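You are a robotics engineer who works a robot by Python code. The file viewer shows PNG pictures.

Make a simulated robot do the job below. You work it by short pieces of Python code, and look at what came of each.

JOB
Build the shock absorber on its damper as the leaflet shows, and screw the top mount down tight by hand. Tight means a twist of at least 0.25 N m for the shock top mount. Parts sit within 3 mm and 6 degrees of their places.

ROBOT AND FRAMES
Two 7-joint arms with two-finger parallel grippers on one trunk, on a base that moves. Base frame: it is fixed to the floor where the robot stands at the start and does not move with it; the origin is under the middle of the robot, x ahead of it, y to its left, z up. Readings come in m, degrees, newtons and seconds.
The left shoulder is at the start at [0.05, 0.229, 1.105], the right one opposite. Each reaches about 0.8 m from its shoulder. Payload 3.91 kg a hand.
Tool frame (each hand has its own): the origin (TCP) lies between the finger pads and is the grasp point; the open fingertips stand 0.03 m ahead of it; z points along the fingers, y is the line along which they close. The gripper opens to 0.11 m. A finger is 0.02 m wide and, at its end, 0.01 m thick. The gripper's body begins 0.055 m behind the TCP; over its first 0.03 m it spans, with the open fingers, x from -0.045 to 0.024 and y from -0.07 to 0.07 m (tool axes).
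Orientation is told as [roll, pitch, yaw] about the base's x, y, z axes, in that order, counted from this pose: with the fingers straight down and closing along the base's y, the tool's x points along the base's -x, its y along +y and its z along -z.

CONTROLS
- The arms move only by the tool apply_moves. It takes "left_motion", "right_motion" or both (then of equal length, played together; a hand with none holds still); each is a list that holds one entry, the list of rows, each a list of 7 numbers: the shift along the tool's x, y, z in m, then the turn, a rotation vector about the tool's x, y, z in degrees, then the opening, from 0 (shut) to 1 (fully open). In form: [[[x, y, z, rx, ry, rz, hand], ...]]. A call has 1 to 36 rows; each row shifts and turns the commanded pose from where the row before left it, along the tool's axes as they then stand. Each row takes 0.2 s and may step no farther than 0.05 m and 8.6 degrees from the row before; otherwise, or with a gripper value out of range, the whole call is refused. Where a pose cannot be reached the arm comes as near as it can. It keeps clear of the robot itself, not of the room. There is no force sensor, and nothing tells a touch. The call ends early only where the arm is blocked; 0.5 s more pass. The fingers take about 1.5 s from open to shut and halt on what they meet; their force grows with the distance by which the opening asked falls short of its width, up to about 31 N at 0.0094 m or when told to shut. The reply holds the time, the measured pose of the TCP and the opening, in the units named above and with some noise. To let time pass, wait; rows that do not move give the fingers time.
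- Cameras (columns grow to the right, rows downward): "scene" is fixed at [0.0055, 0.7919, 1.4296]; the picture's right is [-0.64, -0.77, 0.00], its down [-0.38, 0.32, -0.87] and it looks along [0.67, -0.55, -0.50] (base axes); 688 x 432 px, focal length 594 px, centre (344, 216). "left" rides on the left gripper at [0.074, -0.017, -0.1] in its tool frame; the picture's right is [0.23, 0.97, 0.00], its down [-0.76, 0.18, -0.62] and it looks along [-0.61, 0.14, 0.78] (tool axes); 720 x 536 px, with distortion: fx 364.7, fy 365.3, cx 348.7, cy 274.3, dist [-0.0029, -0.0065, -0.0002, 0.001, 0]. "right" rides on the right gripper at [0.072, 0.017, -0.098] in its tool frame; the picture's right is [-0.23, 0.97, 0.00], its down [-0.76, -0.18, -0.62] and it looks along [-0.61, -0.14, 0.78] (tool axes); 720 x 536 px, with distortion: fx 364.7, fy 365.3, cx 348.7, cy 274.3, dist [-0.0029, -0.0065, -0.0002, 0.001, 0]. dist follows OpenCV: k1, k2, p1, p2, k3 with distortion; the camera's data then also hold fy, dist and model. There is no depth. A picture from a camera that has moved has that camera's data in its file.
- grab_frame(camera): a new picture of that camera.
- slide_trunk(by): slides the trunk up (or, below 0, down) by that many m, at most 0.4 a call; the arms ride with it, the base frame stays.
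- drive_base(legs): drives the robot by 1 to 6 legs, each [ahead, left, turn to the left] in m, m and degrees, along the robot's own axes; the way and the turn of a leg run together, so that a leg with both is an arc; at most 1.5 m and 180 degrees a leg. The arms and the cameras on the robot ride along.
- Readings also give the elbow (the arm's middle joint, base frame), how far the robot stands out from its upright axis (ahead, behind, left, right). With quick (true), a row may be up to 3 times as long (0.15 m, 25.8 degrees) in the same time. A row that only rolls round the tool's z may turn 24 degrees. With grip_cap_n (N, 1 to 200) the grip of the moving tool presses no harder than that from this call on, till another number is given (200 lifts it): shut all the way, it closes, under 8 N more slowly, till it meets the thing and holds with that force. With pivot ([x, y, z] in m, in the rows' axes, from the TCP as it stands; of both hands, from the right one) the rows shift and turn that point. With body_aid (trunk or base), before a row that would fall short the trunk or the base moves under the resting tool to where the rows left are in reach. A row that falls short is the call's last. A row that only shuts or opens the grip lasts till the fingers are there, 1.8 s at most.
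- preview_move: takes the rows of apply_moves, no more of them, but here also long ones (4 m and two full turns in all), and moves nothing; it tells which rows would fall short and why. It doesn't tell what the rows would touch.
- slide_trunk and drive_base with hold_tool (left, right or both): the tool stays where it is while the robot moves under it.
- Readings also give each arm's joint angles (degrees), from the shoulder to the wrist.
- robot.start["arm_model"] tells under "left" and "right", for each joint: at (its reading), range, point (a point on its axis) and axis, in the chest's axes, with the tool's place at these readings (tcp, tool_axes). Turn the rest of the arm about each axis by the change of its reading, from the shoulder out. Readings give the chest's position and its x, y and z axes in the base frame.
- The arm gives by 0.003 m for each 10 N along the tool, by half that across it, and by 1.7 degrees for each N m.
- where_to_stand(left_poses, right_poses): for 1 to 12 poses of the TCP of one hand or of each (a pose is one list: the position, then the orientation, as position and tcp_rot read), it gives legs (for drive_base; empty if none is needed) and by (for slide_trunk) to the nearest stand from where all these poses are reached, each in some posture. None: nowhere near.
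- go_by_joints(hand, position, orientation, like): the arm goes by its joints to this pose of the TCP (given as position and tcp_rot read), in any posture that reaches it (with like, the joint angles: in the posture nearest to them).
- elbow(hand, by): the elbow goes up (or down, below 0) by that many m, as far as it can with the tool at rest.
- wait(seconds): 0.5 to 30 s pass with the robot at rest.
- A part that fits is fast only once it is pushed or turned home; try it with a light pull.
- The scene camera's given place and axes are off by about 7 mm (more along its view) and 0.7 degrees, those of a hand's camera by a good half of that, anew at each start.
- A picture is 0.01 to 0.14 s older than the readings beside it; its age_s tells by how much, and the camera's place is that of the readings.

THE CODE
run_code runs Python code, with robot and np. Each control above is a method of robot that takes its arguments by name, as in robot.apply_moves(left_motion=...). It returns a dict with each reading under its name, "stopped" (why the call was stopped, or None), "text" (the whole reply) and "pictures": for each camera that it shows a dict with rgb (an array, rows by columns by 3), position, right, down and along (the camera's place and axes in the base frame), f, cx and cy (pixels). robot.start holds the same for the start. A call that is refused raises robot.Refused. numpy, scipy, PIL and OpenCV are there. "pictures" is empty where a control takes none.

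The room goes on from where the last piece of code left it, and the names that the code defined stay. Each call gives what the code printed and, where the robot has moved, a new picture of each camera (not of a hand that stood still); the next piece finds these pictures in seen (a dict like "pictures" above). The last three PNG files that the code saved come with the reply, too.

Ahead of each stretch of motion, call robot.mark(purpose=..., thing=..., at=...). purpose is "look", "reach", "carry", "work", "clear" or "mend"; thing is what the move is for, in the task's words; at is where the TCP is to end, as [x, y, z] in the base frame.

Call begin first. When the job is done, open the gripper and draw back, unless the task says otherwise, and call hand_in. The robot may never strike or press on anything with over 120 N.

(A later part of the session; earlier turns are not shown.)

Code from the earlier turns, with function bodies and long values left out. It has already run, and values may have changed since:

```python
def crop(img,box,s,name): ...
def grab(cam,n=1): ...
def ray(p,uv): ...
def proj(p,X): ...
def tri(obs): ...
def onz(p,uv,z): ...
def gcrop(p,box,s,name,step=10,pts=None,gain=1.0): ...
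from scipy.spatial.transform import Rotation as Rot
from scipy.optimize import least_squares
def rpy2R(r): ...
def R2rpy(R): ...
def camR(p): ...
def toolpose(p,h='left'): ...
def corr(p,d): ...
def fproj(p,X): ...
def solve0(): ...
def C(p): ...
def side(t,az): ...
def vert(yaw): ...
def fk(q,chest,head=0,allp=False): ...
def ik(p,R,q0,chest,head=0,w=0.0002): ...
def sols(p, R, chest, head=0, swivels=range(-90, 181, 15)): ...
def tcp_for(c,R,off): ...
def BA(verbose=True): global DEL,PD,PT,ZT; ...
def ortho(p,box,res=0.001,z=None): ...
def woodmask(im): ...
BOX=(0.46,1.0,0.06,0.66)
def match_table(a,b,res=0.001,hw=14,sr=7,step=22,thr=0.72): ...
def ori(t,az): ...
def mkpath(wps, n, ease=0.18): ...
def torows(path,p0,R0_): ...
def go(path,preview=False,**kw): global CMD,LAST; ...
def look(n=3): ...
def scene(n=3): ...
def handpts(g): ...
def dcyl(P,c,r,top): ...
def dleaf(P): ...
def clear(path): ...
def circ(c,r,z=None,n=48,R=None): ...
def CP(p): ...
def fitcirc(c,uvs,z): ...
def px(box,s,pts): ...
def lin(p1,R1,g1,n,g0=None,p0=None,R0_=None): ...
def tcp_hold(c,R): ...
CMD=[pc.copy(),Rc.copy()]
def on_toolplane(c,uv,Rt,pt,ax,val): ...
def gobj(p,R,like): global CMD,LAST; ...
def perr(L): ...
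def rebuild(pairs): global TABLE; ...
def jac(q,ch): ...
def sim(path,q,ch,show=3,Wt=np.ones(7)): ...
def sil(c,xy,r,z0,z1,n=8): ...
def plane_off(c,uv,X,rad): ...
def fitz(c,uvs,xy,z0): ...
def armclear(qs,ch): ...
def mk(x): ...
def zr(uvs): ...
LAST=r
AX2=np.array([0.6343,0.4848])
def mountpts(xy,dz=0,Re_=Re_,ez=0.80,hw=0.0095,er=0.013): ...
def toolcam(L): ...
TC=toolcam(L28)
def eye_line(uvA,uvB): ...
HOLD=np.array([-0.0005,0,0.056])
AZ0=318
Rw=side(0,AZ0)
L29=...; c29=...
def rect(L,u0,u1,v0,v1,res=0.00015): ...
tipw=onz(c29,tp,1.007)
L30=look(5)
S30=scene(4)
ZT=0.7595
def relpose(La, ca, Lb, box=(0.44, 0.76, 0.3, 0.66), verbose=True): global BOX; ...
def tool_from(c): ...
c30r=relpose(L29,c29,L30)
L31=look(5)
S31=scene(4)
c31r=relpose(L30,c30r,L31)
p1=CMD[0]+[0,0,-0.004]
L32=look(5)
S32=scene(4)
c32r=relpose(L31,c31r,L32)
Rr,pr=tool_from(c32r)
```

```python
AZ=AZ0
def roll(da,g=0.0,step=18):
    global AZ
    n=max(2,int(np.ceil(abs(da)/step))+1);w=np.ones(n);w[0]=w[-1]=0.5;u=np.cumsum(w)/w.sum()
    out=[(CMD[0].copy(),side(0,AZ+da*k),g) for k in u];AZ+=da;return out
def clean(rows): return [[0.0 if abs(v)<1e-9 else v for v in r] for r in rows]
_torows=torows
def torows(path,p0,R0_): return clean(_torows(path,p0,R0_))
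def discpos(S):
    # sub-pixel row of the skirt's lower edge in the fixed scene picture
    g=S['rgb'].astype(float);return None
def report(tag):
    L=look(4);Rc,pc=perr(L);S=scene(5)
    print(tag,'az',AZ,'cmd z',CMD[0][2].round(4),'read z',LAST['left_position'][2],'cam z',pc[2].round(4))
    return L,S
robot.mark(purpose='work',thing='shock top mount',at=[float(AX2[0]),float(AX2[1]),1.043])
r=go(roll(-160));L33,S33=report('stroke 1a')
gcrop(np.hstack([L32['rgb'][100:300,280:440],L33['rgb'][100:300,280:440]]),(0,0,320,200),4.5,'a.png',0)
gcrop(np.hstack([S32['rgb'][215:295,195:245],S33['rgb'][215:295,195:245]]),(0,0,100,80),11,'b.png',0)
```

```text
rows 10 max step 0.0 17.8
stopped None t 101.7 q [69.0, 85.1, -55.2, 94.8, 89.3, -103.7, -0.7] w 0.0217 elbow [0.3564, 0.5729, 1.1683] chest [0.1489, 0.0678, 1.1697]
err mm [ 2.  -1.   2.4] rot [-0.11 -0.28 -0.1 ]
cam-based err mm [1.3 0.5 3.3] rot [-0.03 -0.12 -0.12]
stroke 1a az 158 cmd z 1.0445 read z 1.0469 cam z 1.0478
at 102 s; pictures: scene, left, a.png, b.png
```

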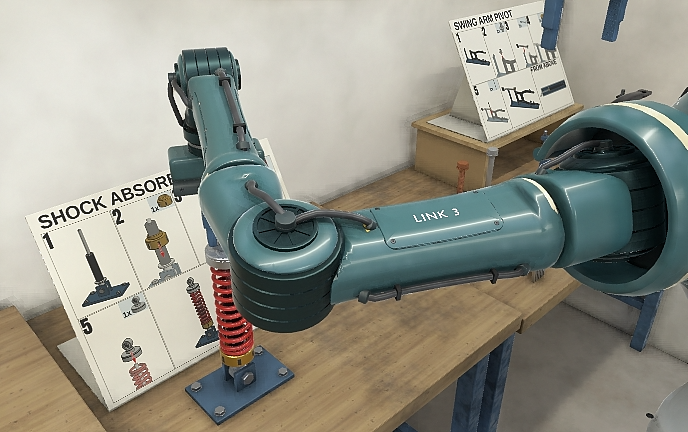

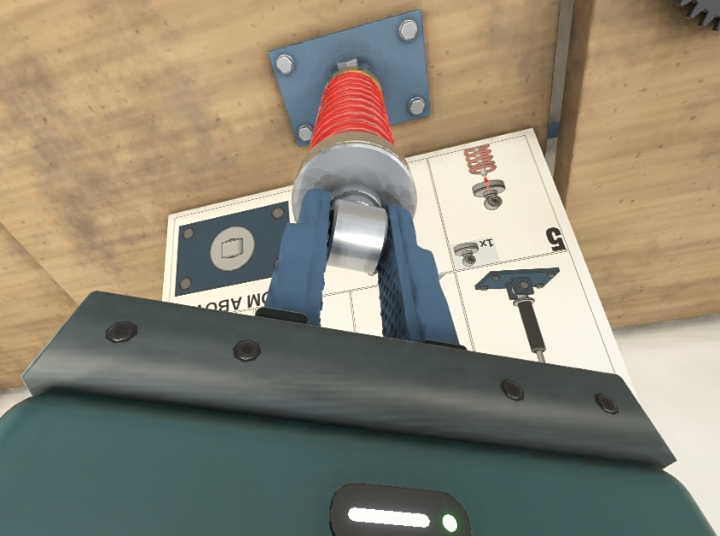

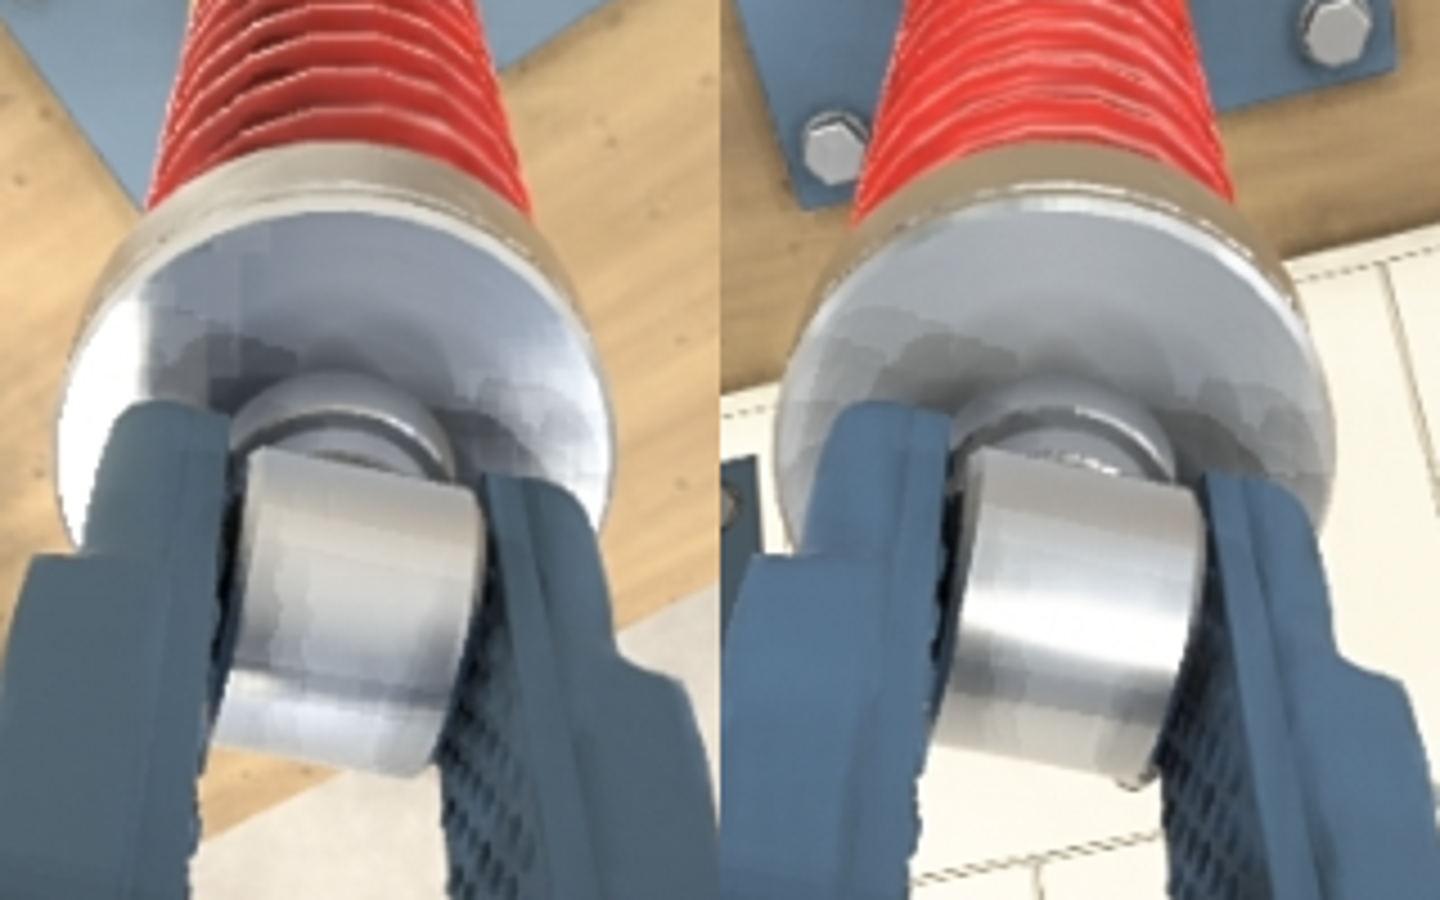

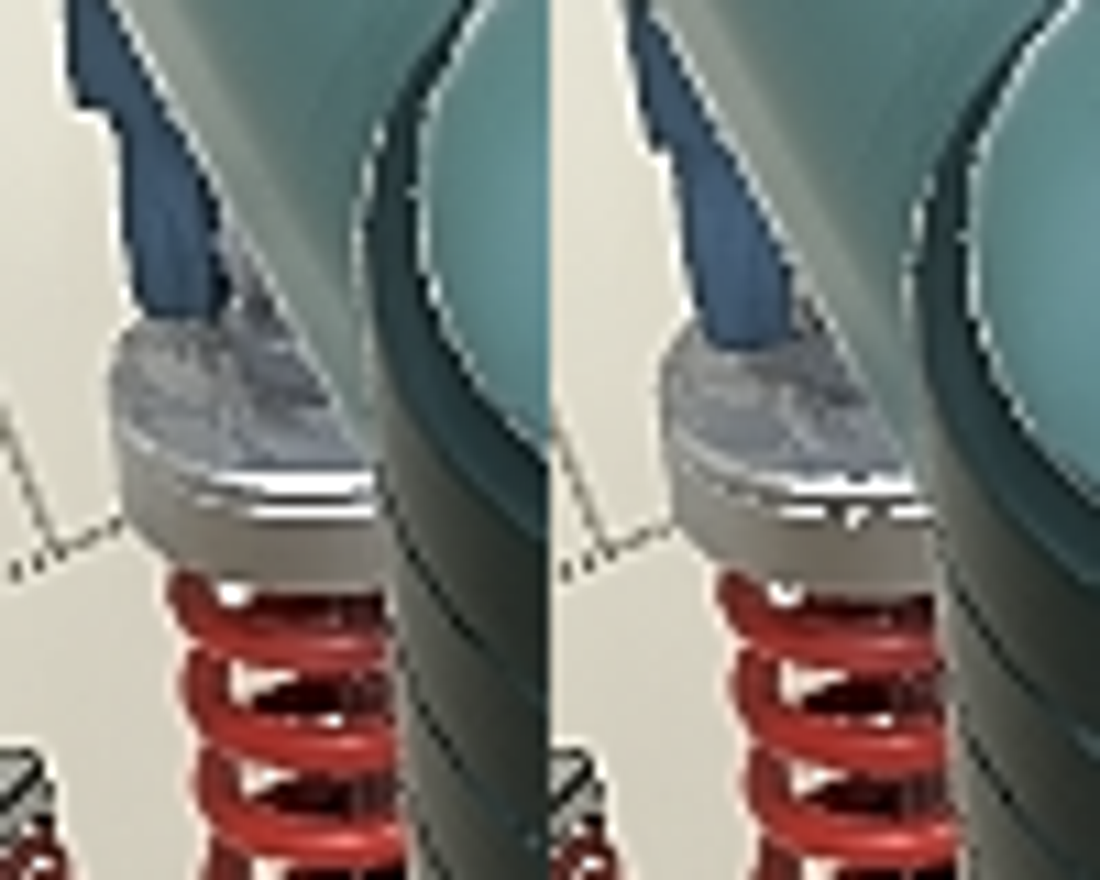

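```python
def skirt(S):
    g=S['rgb'].astype(float);out=[]
    for cols in(range(221,228),range(211,214)):
        e=[]
        for u in cols:
            col=g[255:282,u,1];red=g[255:282,u,0]-g[255:282,u,1]
            i=[k for k in range(5,24) if red[k]>22 or col[k]<55][0]
            hi=col[i-3];lo=col[i+1];e.append(255+i-2+np.clip((col[i-2:i+1]-lo)/(hi-lo),0,1).sum())
        out.append(np.mean(e))
    return np.round(out,2)
for S in(S30,S31,S32,S33): print(skirt(S))
r=go(roll(-160));L34,S34=report('stroke 1b');print(skirt(S34))
gcrop(np.hstack([L33['rgb'][100:300,280:440],L34['rgb'][100:300,280:440]]),(0,0,320,200),4.5,'a.png',0)
gcrop(np.hstack([S33['rgb'][215:295,195:245],S34['rgb'][215:295,195:245]]),(0,0,100,80),11,'b.png',0)
```

```text
[262.56 260.76]
[268.02 265.93]
[263.29 267.01]
[269.4  267.39]
rows 10 max step 0.0 17.8
stopped None t 104.1 q [64.5, 84.6, -50.2, 94.5, 88.8, -104.6, -160.8] w 0.0217 elbow [0.3557, 0.572, 1.1634] chest [0.1489, 0.0677, 1.1697]
err mm [ 2.  -1.   1.9] rot [ 0.01  0.2  -0.1 ]
cam-based err mm [1.1 0.5 1.9] rot [ 0.11  0.13 -0.11]
stroke 1b az -2 cmd z 1.0445 read z 1.0464 cam z 1.0464
[269.97 267.82]
at 104 s; pictures: scene, left, a.png, b.png
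```

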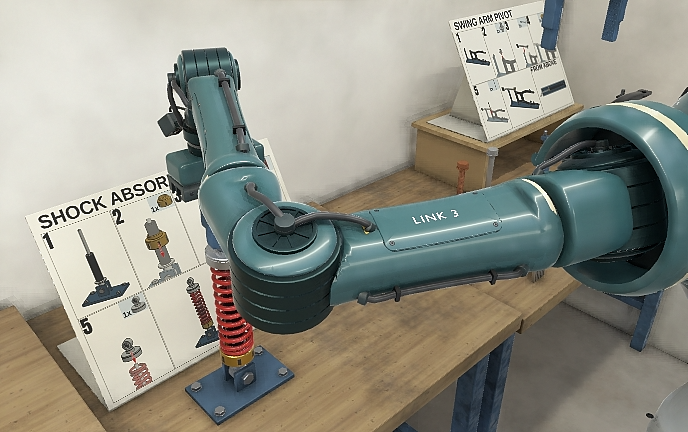

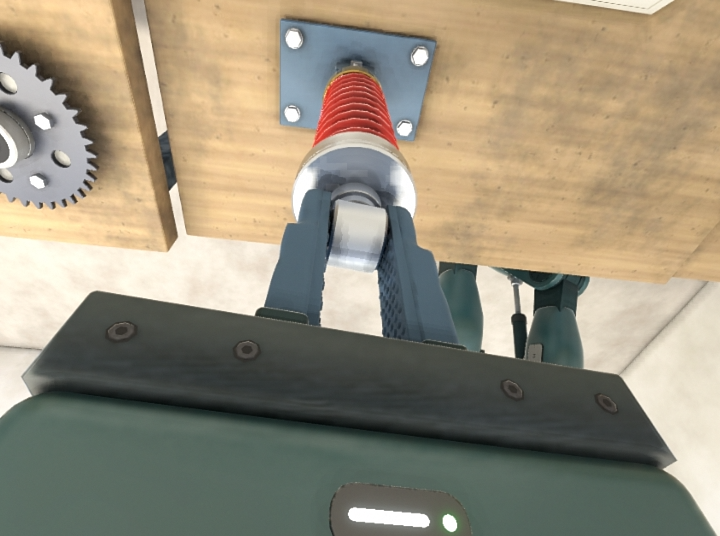

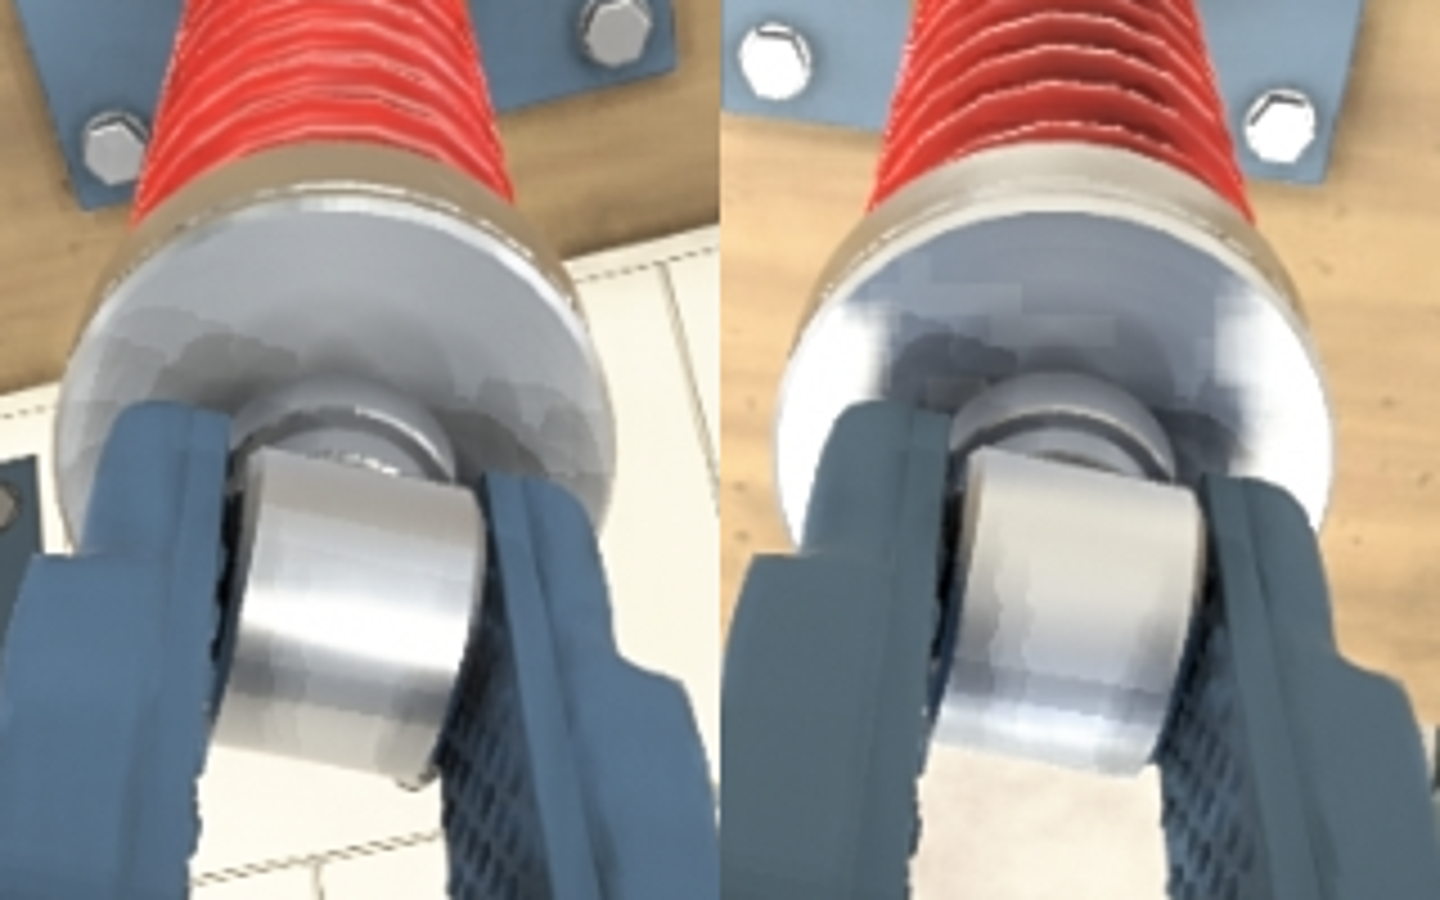

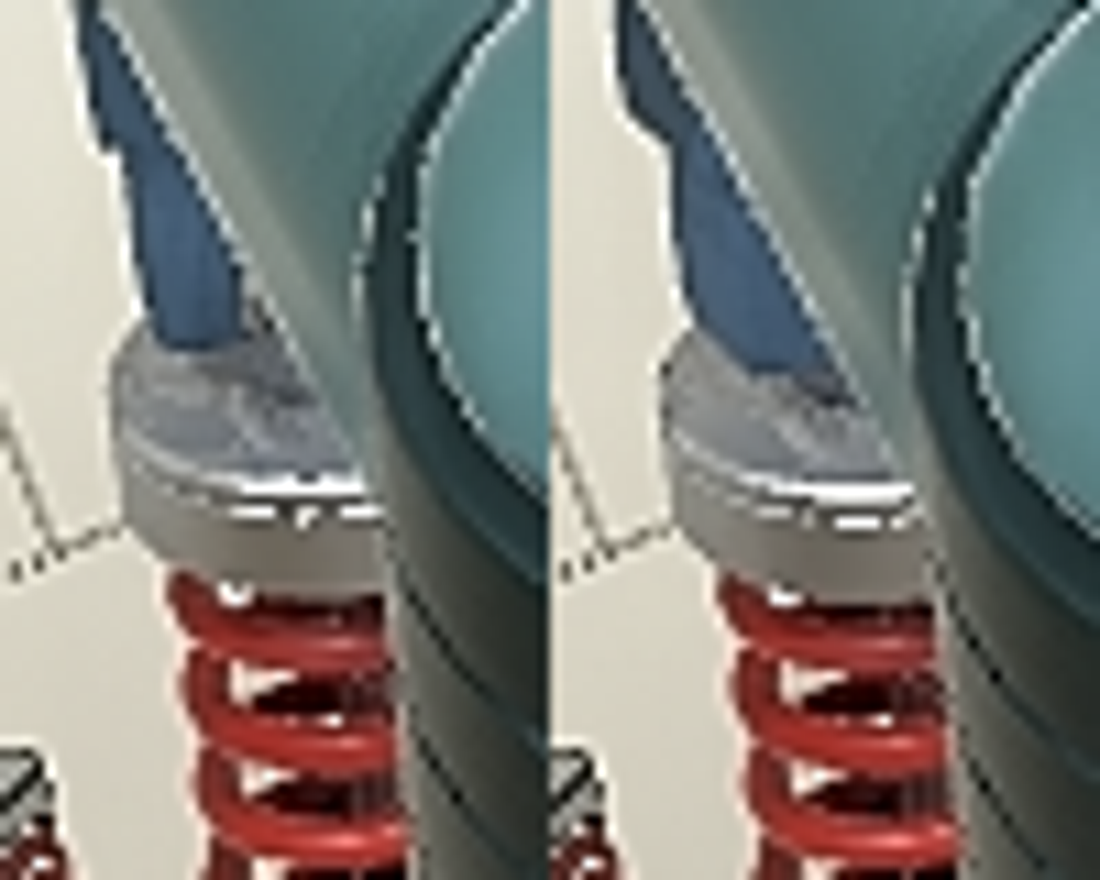

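```python
OPEN=0.40
def regrip(back=180,dz=0.0):
    global AZ
    p=CMD[0].copy();path=[(p,side(0,AZ),OPEN)]
    p=p+[0,0,dz];AZ+=6;path.append((p,side(0,AZ),OPEN))
    n=int(np.ceil((back-6-10)/22));a0_=AZ
    for k in range(1,n+1): path.append((p,side(0,a0_+(back-16)*k/n),OPEN))
    AZ=a0_+back-6;path.append((p,side(0,AZ),OPEN));path.append((p,side(0,AZ),OPEN));path.append((p,side(0,AZ),0.0))
    return path
def roll_at(p,da,step=18):
    return [(p,R,g) for _,R,g in roll(da,0.0,step)]
path=regrip(180,0.0);path+=roll_at(path[-1][0],-180)
r=go(path,grip_cap_n=14);L35,S35=report('stroke 2');print(skirt(S35))
gcrop(np.hstack([L34['rgb'][100:300,280:440],L35['rgb'][100:300,280:440]]),(0,0,320,200),4.5,'a.png',0)
```

```text
rows 24 max step 0.0 20.5
stopped None t 111.0 q [56.3, 84.5, -42.8, 95.0, 87.9, -103.6, -160.9] w 0.0218 elbow [0.3525, 0.5723, 1.1674] chest [0.1479, 0.0691, 1.1754]
err mm [ 2.3 -1.3 -0. ] rot [-0.01 -0.2  -0.3 ]
cam-based err mm [ 2.1 -0.4  0.2] rot [ 0.11 -0.22 -0.23]
stroke 2 az -2 cmd z 1.0445 read z 1.0445 cam z 1.0447
[264.54 268.19]
at 111 s; pictures: scene, a.png
```

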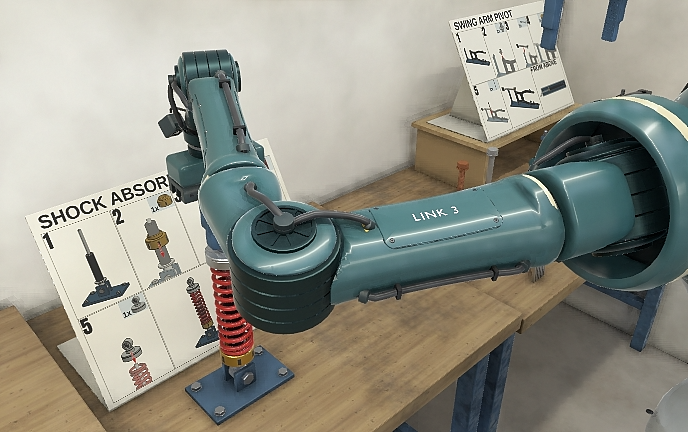

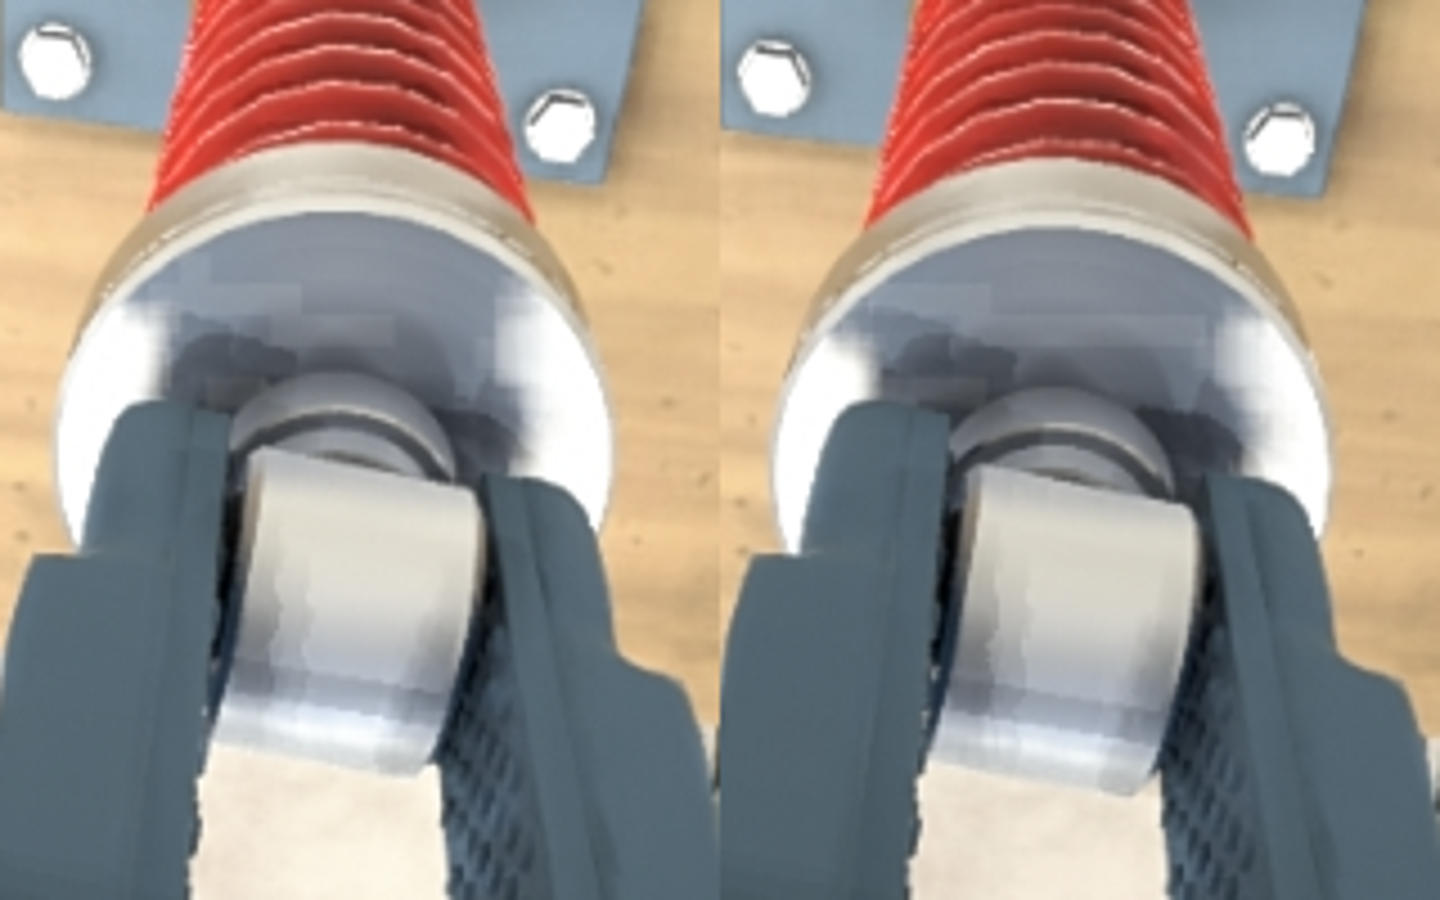

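```python
def resists(L):
    Rc,pc=toolpose(L);e=np.degrees(Rot.from_matrix(Rc@CMD[1].T).as_rotvec())[2]
    return LAST['stopped'] or LAST['left_width']>0.0223 or e>0.12
def stroke(tag):
    global Ln,Sn
    path=regrip(180,-0.0006);path+=roll_at(path[-1][0],-90)
    go(path);Ln,Sn=report(tag+'a');print(skirt(Sn))
    if resists(Ln): return True
    go(roll(-90));Ln,Sn=report(tag+'b');print(skirt(Sn))
    return bool(resists(Ln))
hit=stroke('stroke 3');print(hit)
gcrop(np.hstack([L35['rgb'][100:300,280:440],Ln['rgb'][100:300,280:440]]),(0,0,320,200),4.5,'a.png',0)
gcrop(np.hstack([S35['rgb'][215:295,195:245],Sn['rgb'][215:295,195:245]]),(0,0,100,80),11,'b.png',0)
```

```text
rows 19 max step 0.0006 20.5
stopped None t 117.0 q [50.7, 84.2, -37.2, 94.9, 87.6, -103.8, -70.7] w 0.0218 elbow [0.3525, 0.5723, 1.1674] chest [0.1483, 0.0704, 1.1784]
err mm [ 1.1 -0.5  0.8] rot [-0.2  -0.09  0.2 ]
cam-based err mm [ 0.4 -0.2  1.4] rot [-0.19  0.06  0.22]
stroke 3a az 88 cmd z 1.0439 read z 1.0447 cam z 1.0453
[270.41 268.37]
True
at 117 s; pictures: scene, left, a.png, b.png
```

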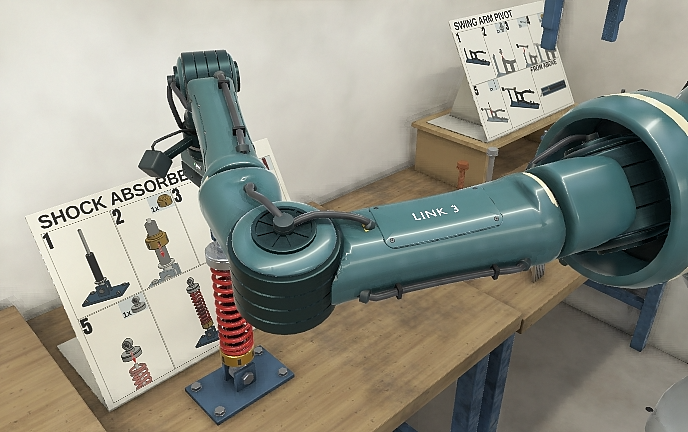

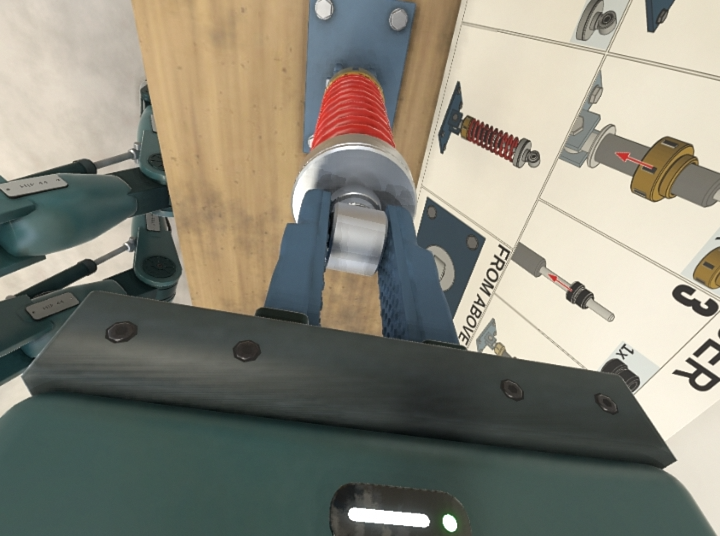

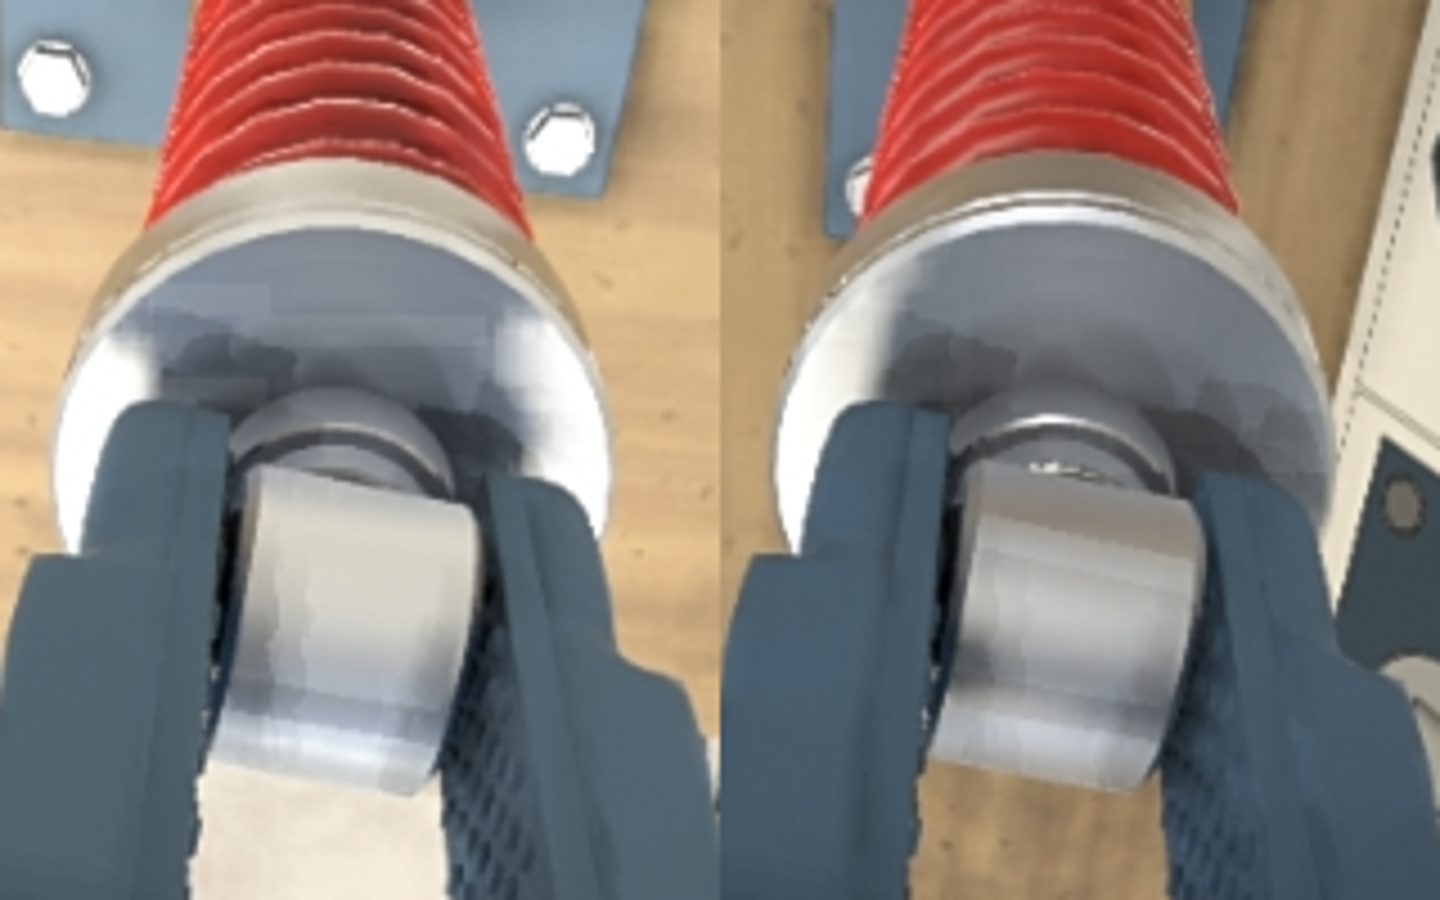

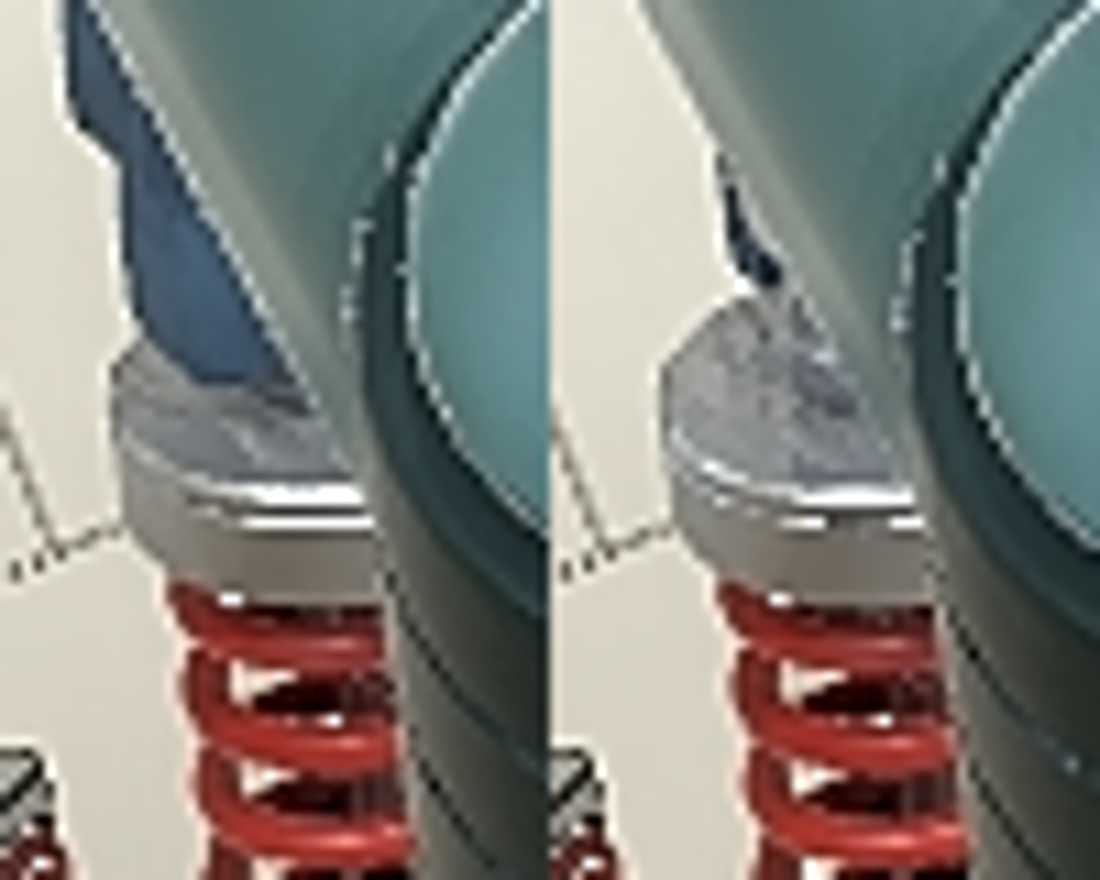

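```python
L36=Ln
go(roll(-30,0.0,12));Ln,Sn=report('3b');print(skirt(Sn))
gcrop(np.hstack([L36['rgb'][170:300,300:420],Ln['rgb'][170:300,300:420]]),(0,0,240,130),6,'a.png',0)
```

```text
rows 4 max step 0.0 10.0
stopped None t 118.2 q [50.3, 83.9, -36.7, 94.8, 87.4, -104.0, -100.9] w 0.0218 elbow [0.3539, 0.572, 1.1635] chest [0.1482, 0.0703, 1.1783]
err mm [ 1.4 -0.6  0.7] rot [-0.17  0.11  0.  ]
cam-based err mm [ 0.8 -0.1 -0.1] rot [-0.12  0.1   0.  ]
3b az 58 cmd z 1.0439 read z 1.0446 cam z 1.0438
[270.45 268.38]
at 118 s; pictures: scene, left, a.png
```

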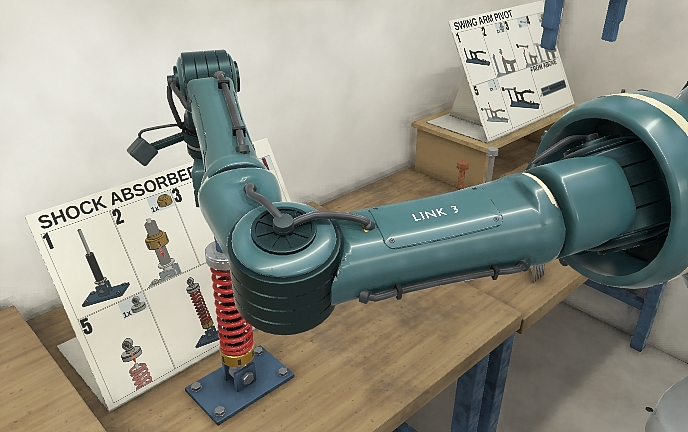

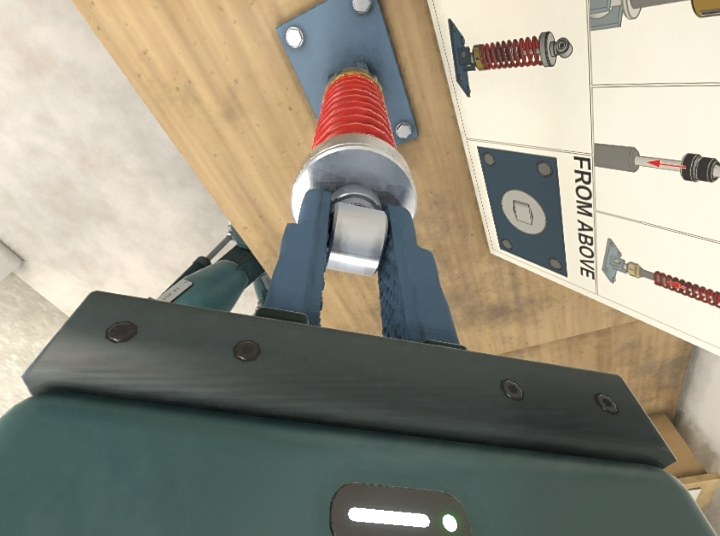

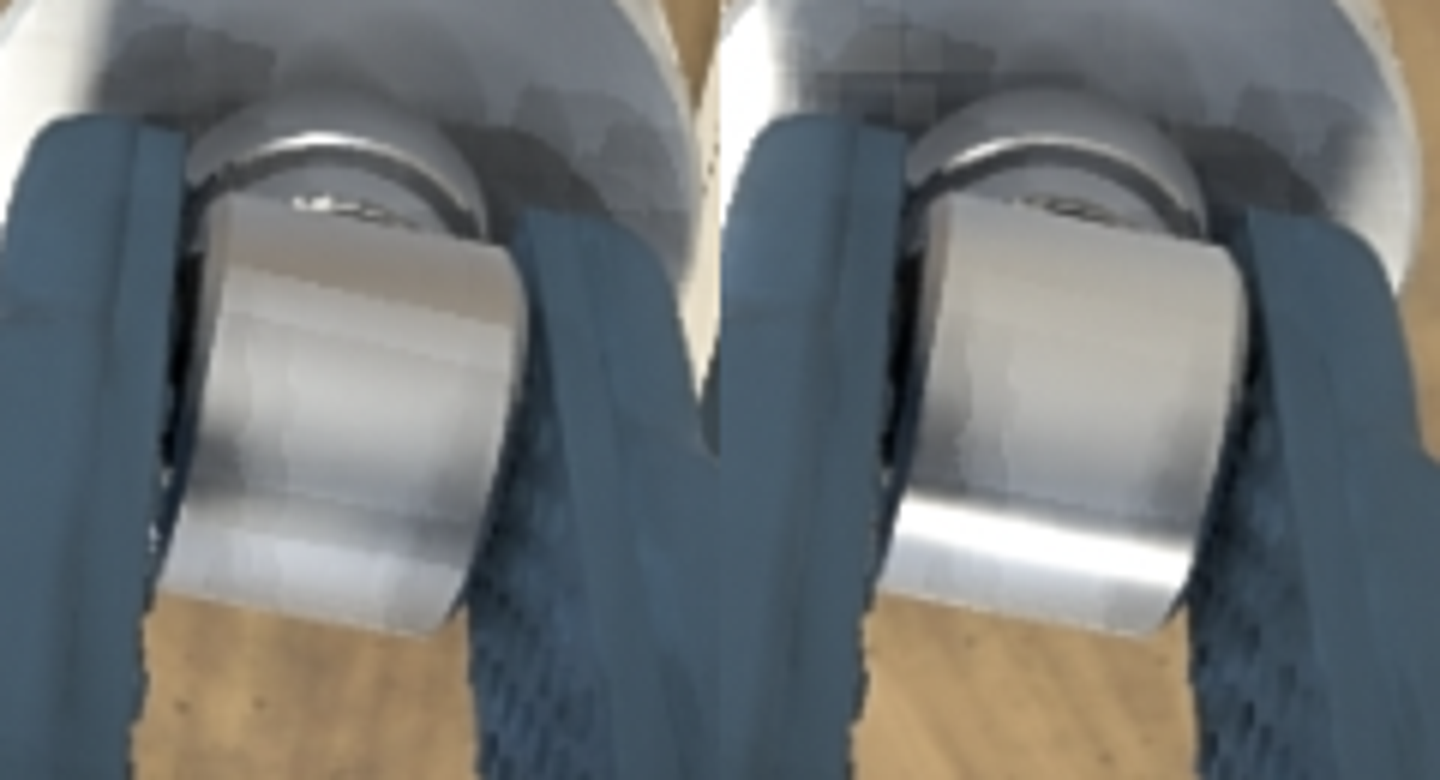

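```python
def resists(L):
    Rc,pc=toolpose(L);e=np.degrees(Rot.from_matrix(Rc@CMD[1].T).as_rotvec())[2]
    return LAST['stopped'] or LAST['left_width']>0.0222 or e>0.35
L36=Ln;S36=Sn
go(roll(-60));Ln,Sn=report('3c');print(skirt(Sn))
hit=resists(Ln)
if not hit: hit=stroke('stroke 4')
print(hit)
gcrop(np.hstack([L36['rgb'][170:300,300:420],Ln['rgb'][170:300,300:420]]),(0,0,240,130),6,'a.png',0)
gcrop(np.hstack([S36['rgb'][215:295,195:245],Sn['rgb'][215:295,195:245]]),(0,0,100,80),11,'b.png',0)
```

```text
rows 5 max step 0.0 15.0
stopped None t 119.6 q [49.6, 83.8, -35.8, 95.0, 87.1, -104.3, -160.7] w 0.0218 elbow [0.3552, 0.5718, 1.1585] chest [0.1486, 0.0703, 1.1783]
err mm [ 1.6 -1.   0.5] rot [0.1 0.1 0.1]
cam-based err mm [ 2.4  0.5 -0.5] rot [0.08 0.11 0.17]
3c az -2 cmd z 1.0439 read z 1.0444 cam z 1.0434
[270.7  268.54]
rows 19 max step 0.0006 20.5
stopped None t 125.5 q [45.6, 83.3, -31.2, 95.0, 86.4, -104.8, -70.9] w 0.0218 elbow [0.3578, 0.5714, 1.1567] chest [0.148, 0.0705, 1.1783]
err mm [1.4 0.4 0.9] rot [-0.  -0.1  0.1]
cam-based err mm [1.4 0.7 1.7] rot [0.03 0.15 0.08]
stroke 4a az 88 cmd z 1.0433 read z 1.0442 cam z 1.045
[271.06 268.72]
rows 6 max step 0.0 18.0
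stopped None t 127.0 q [46.0, 83.3, -32.1, 95.2, 86.3, -104.4, -160.5] w 0.0218 elbow [0.3555, 0.5721, 1.1604] chest [0.1479, 0.0691, 1.1811]
err mm [ 1.5 -3.3  0.1] rot [ 0.19 -0.21  0.2 ]
cam-based err mm [ 2.9 -1.4  0.6] rot [ 0.16 -0.15  0.08]
stroke 4b az -2 cmd z 1.0433 read z 1.0434 cam z 1.0439
[265.36 268.81]
False
at 127 s; pictures: scene, left, a.png, b.png
```

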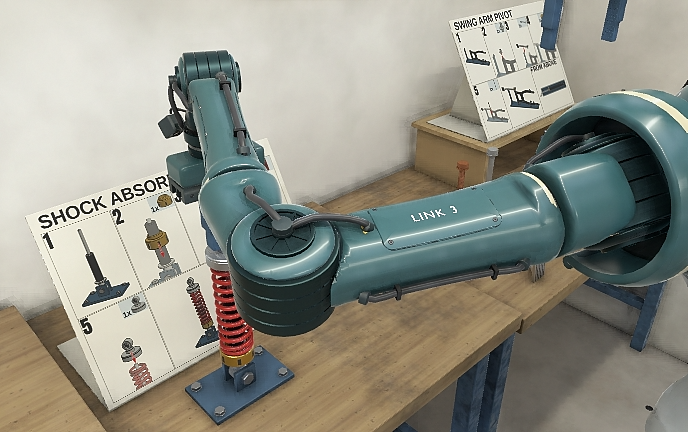

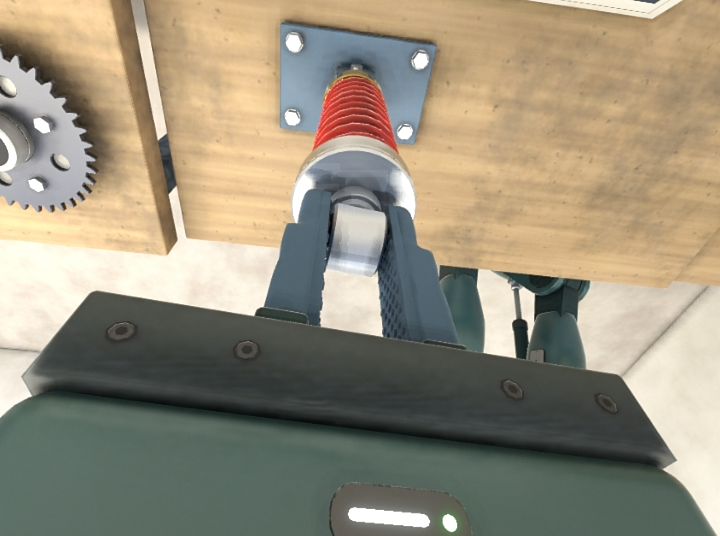

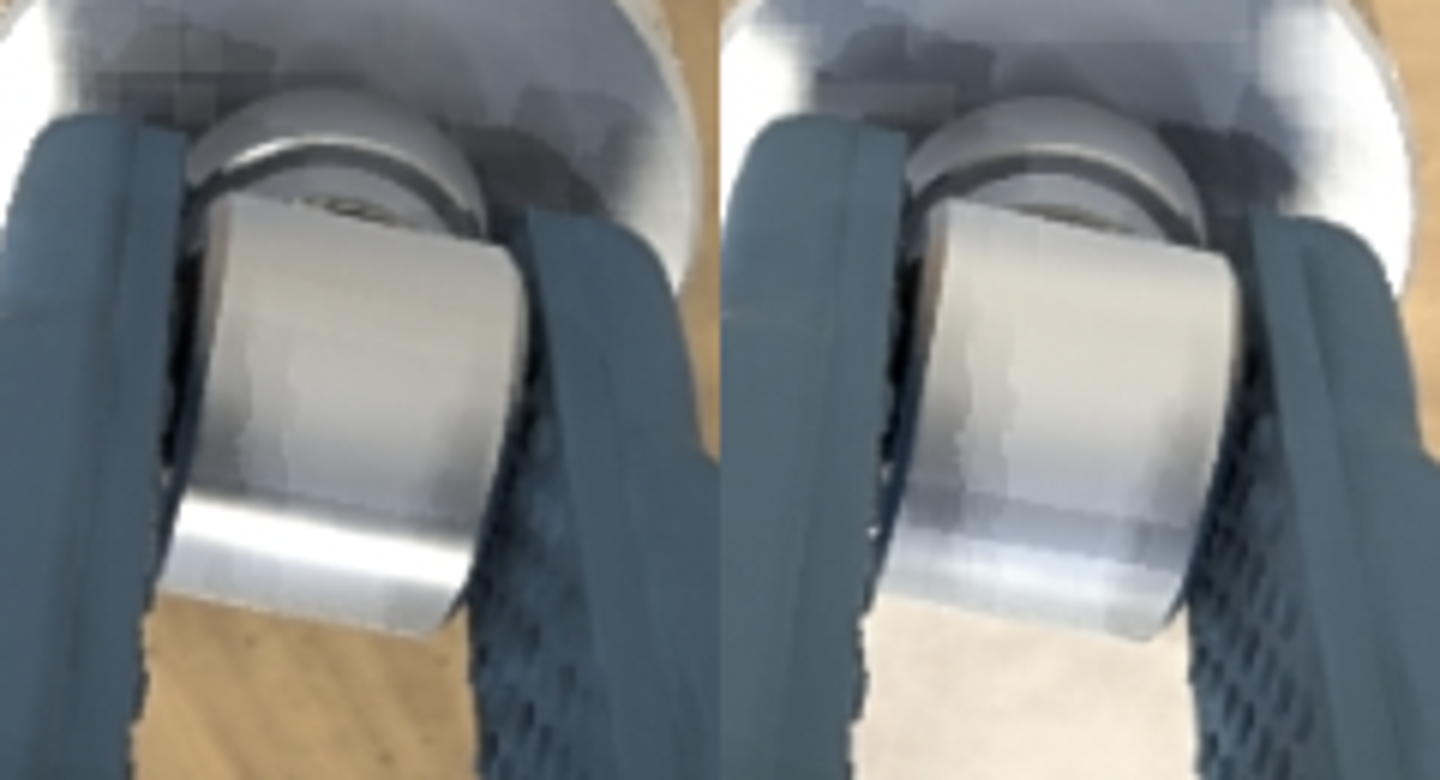

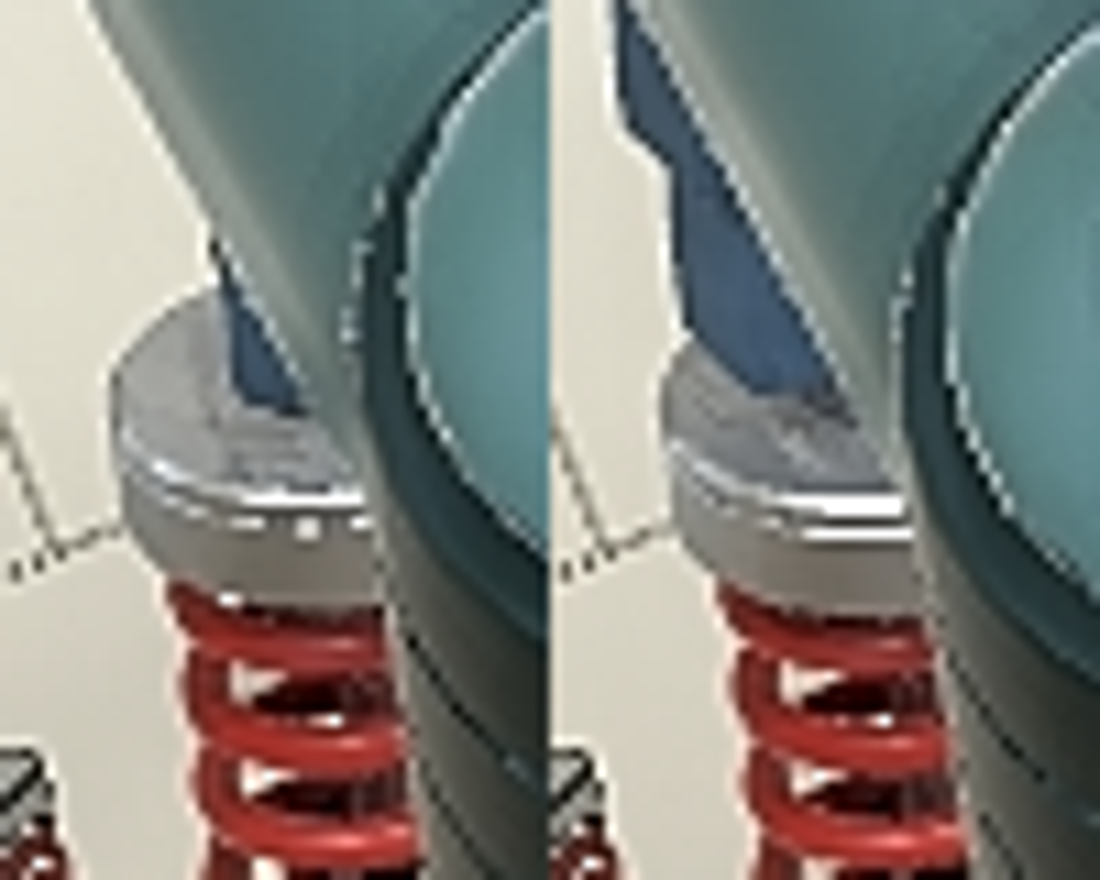

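```python
L37=Ln;S37=Sn
hit=stroke('stroke 5');print(hit)
gcrop(np.hstack([L37['rgb'][170:300,300:420],Ln['rgb'][170:300,300:420]]),(0,0,240,130),6,'a.png',0)
gcrop(np.hstack([S37['rgb'][215:295,195:245],Sn['rgb'][215:295,195:245]]),(0,0,100,80),11,'b.png',0)
```

```text
rows 19 max step 0.0006 20.5
stopped None t 133.2 q [43.4, 83.3, -29.6, 95.2, 86.4, -104.2, -71.1] w 0.0218 elbow [0.3568, 0.5703, 1.1596] chest [0.1484, 0.0691, 1.1823]
err mm [ 1.7 -0.4  1. ] rot [-0.3  -0.09 -0.2 ]
cam-based err mm [ 0.1 -0.6  1.3] rot [-0.11 -0.07 -0.21]
stroke 5a az 88 cmd z 1.0427 read z 1.0437 cam z 1.044
[263.97 269.03]
rows 6 max step 0.0 18.0
stopped None t 134.7 q [43.2, 82.9, -29.2, 95.1, 86.0, -104.8, -161.0] w 0.0218 elbow [0.3572, 0.5721, 1.1585] chest [0.1485, 0.0693, 1.1822]
err mm [ 1.9 -0.6  0.6] rot [-0.1  0.1 -0.2]
cam-based err mm [ 1.5  0.7 -0.8] rot [ 0.08  0.11 -0.17]
stroke 5b az -2 cmd z 1.0427 read z 1.0433 cam z 1.0419
[271.38 269.42]
False
at 135 s; pictures: scene, a.png, b.png
```

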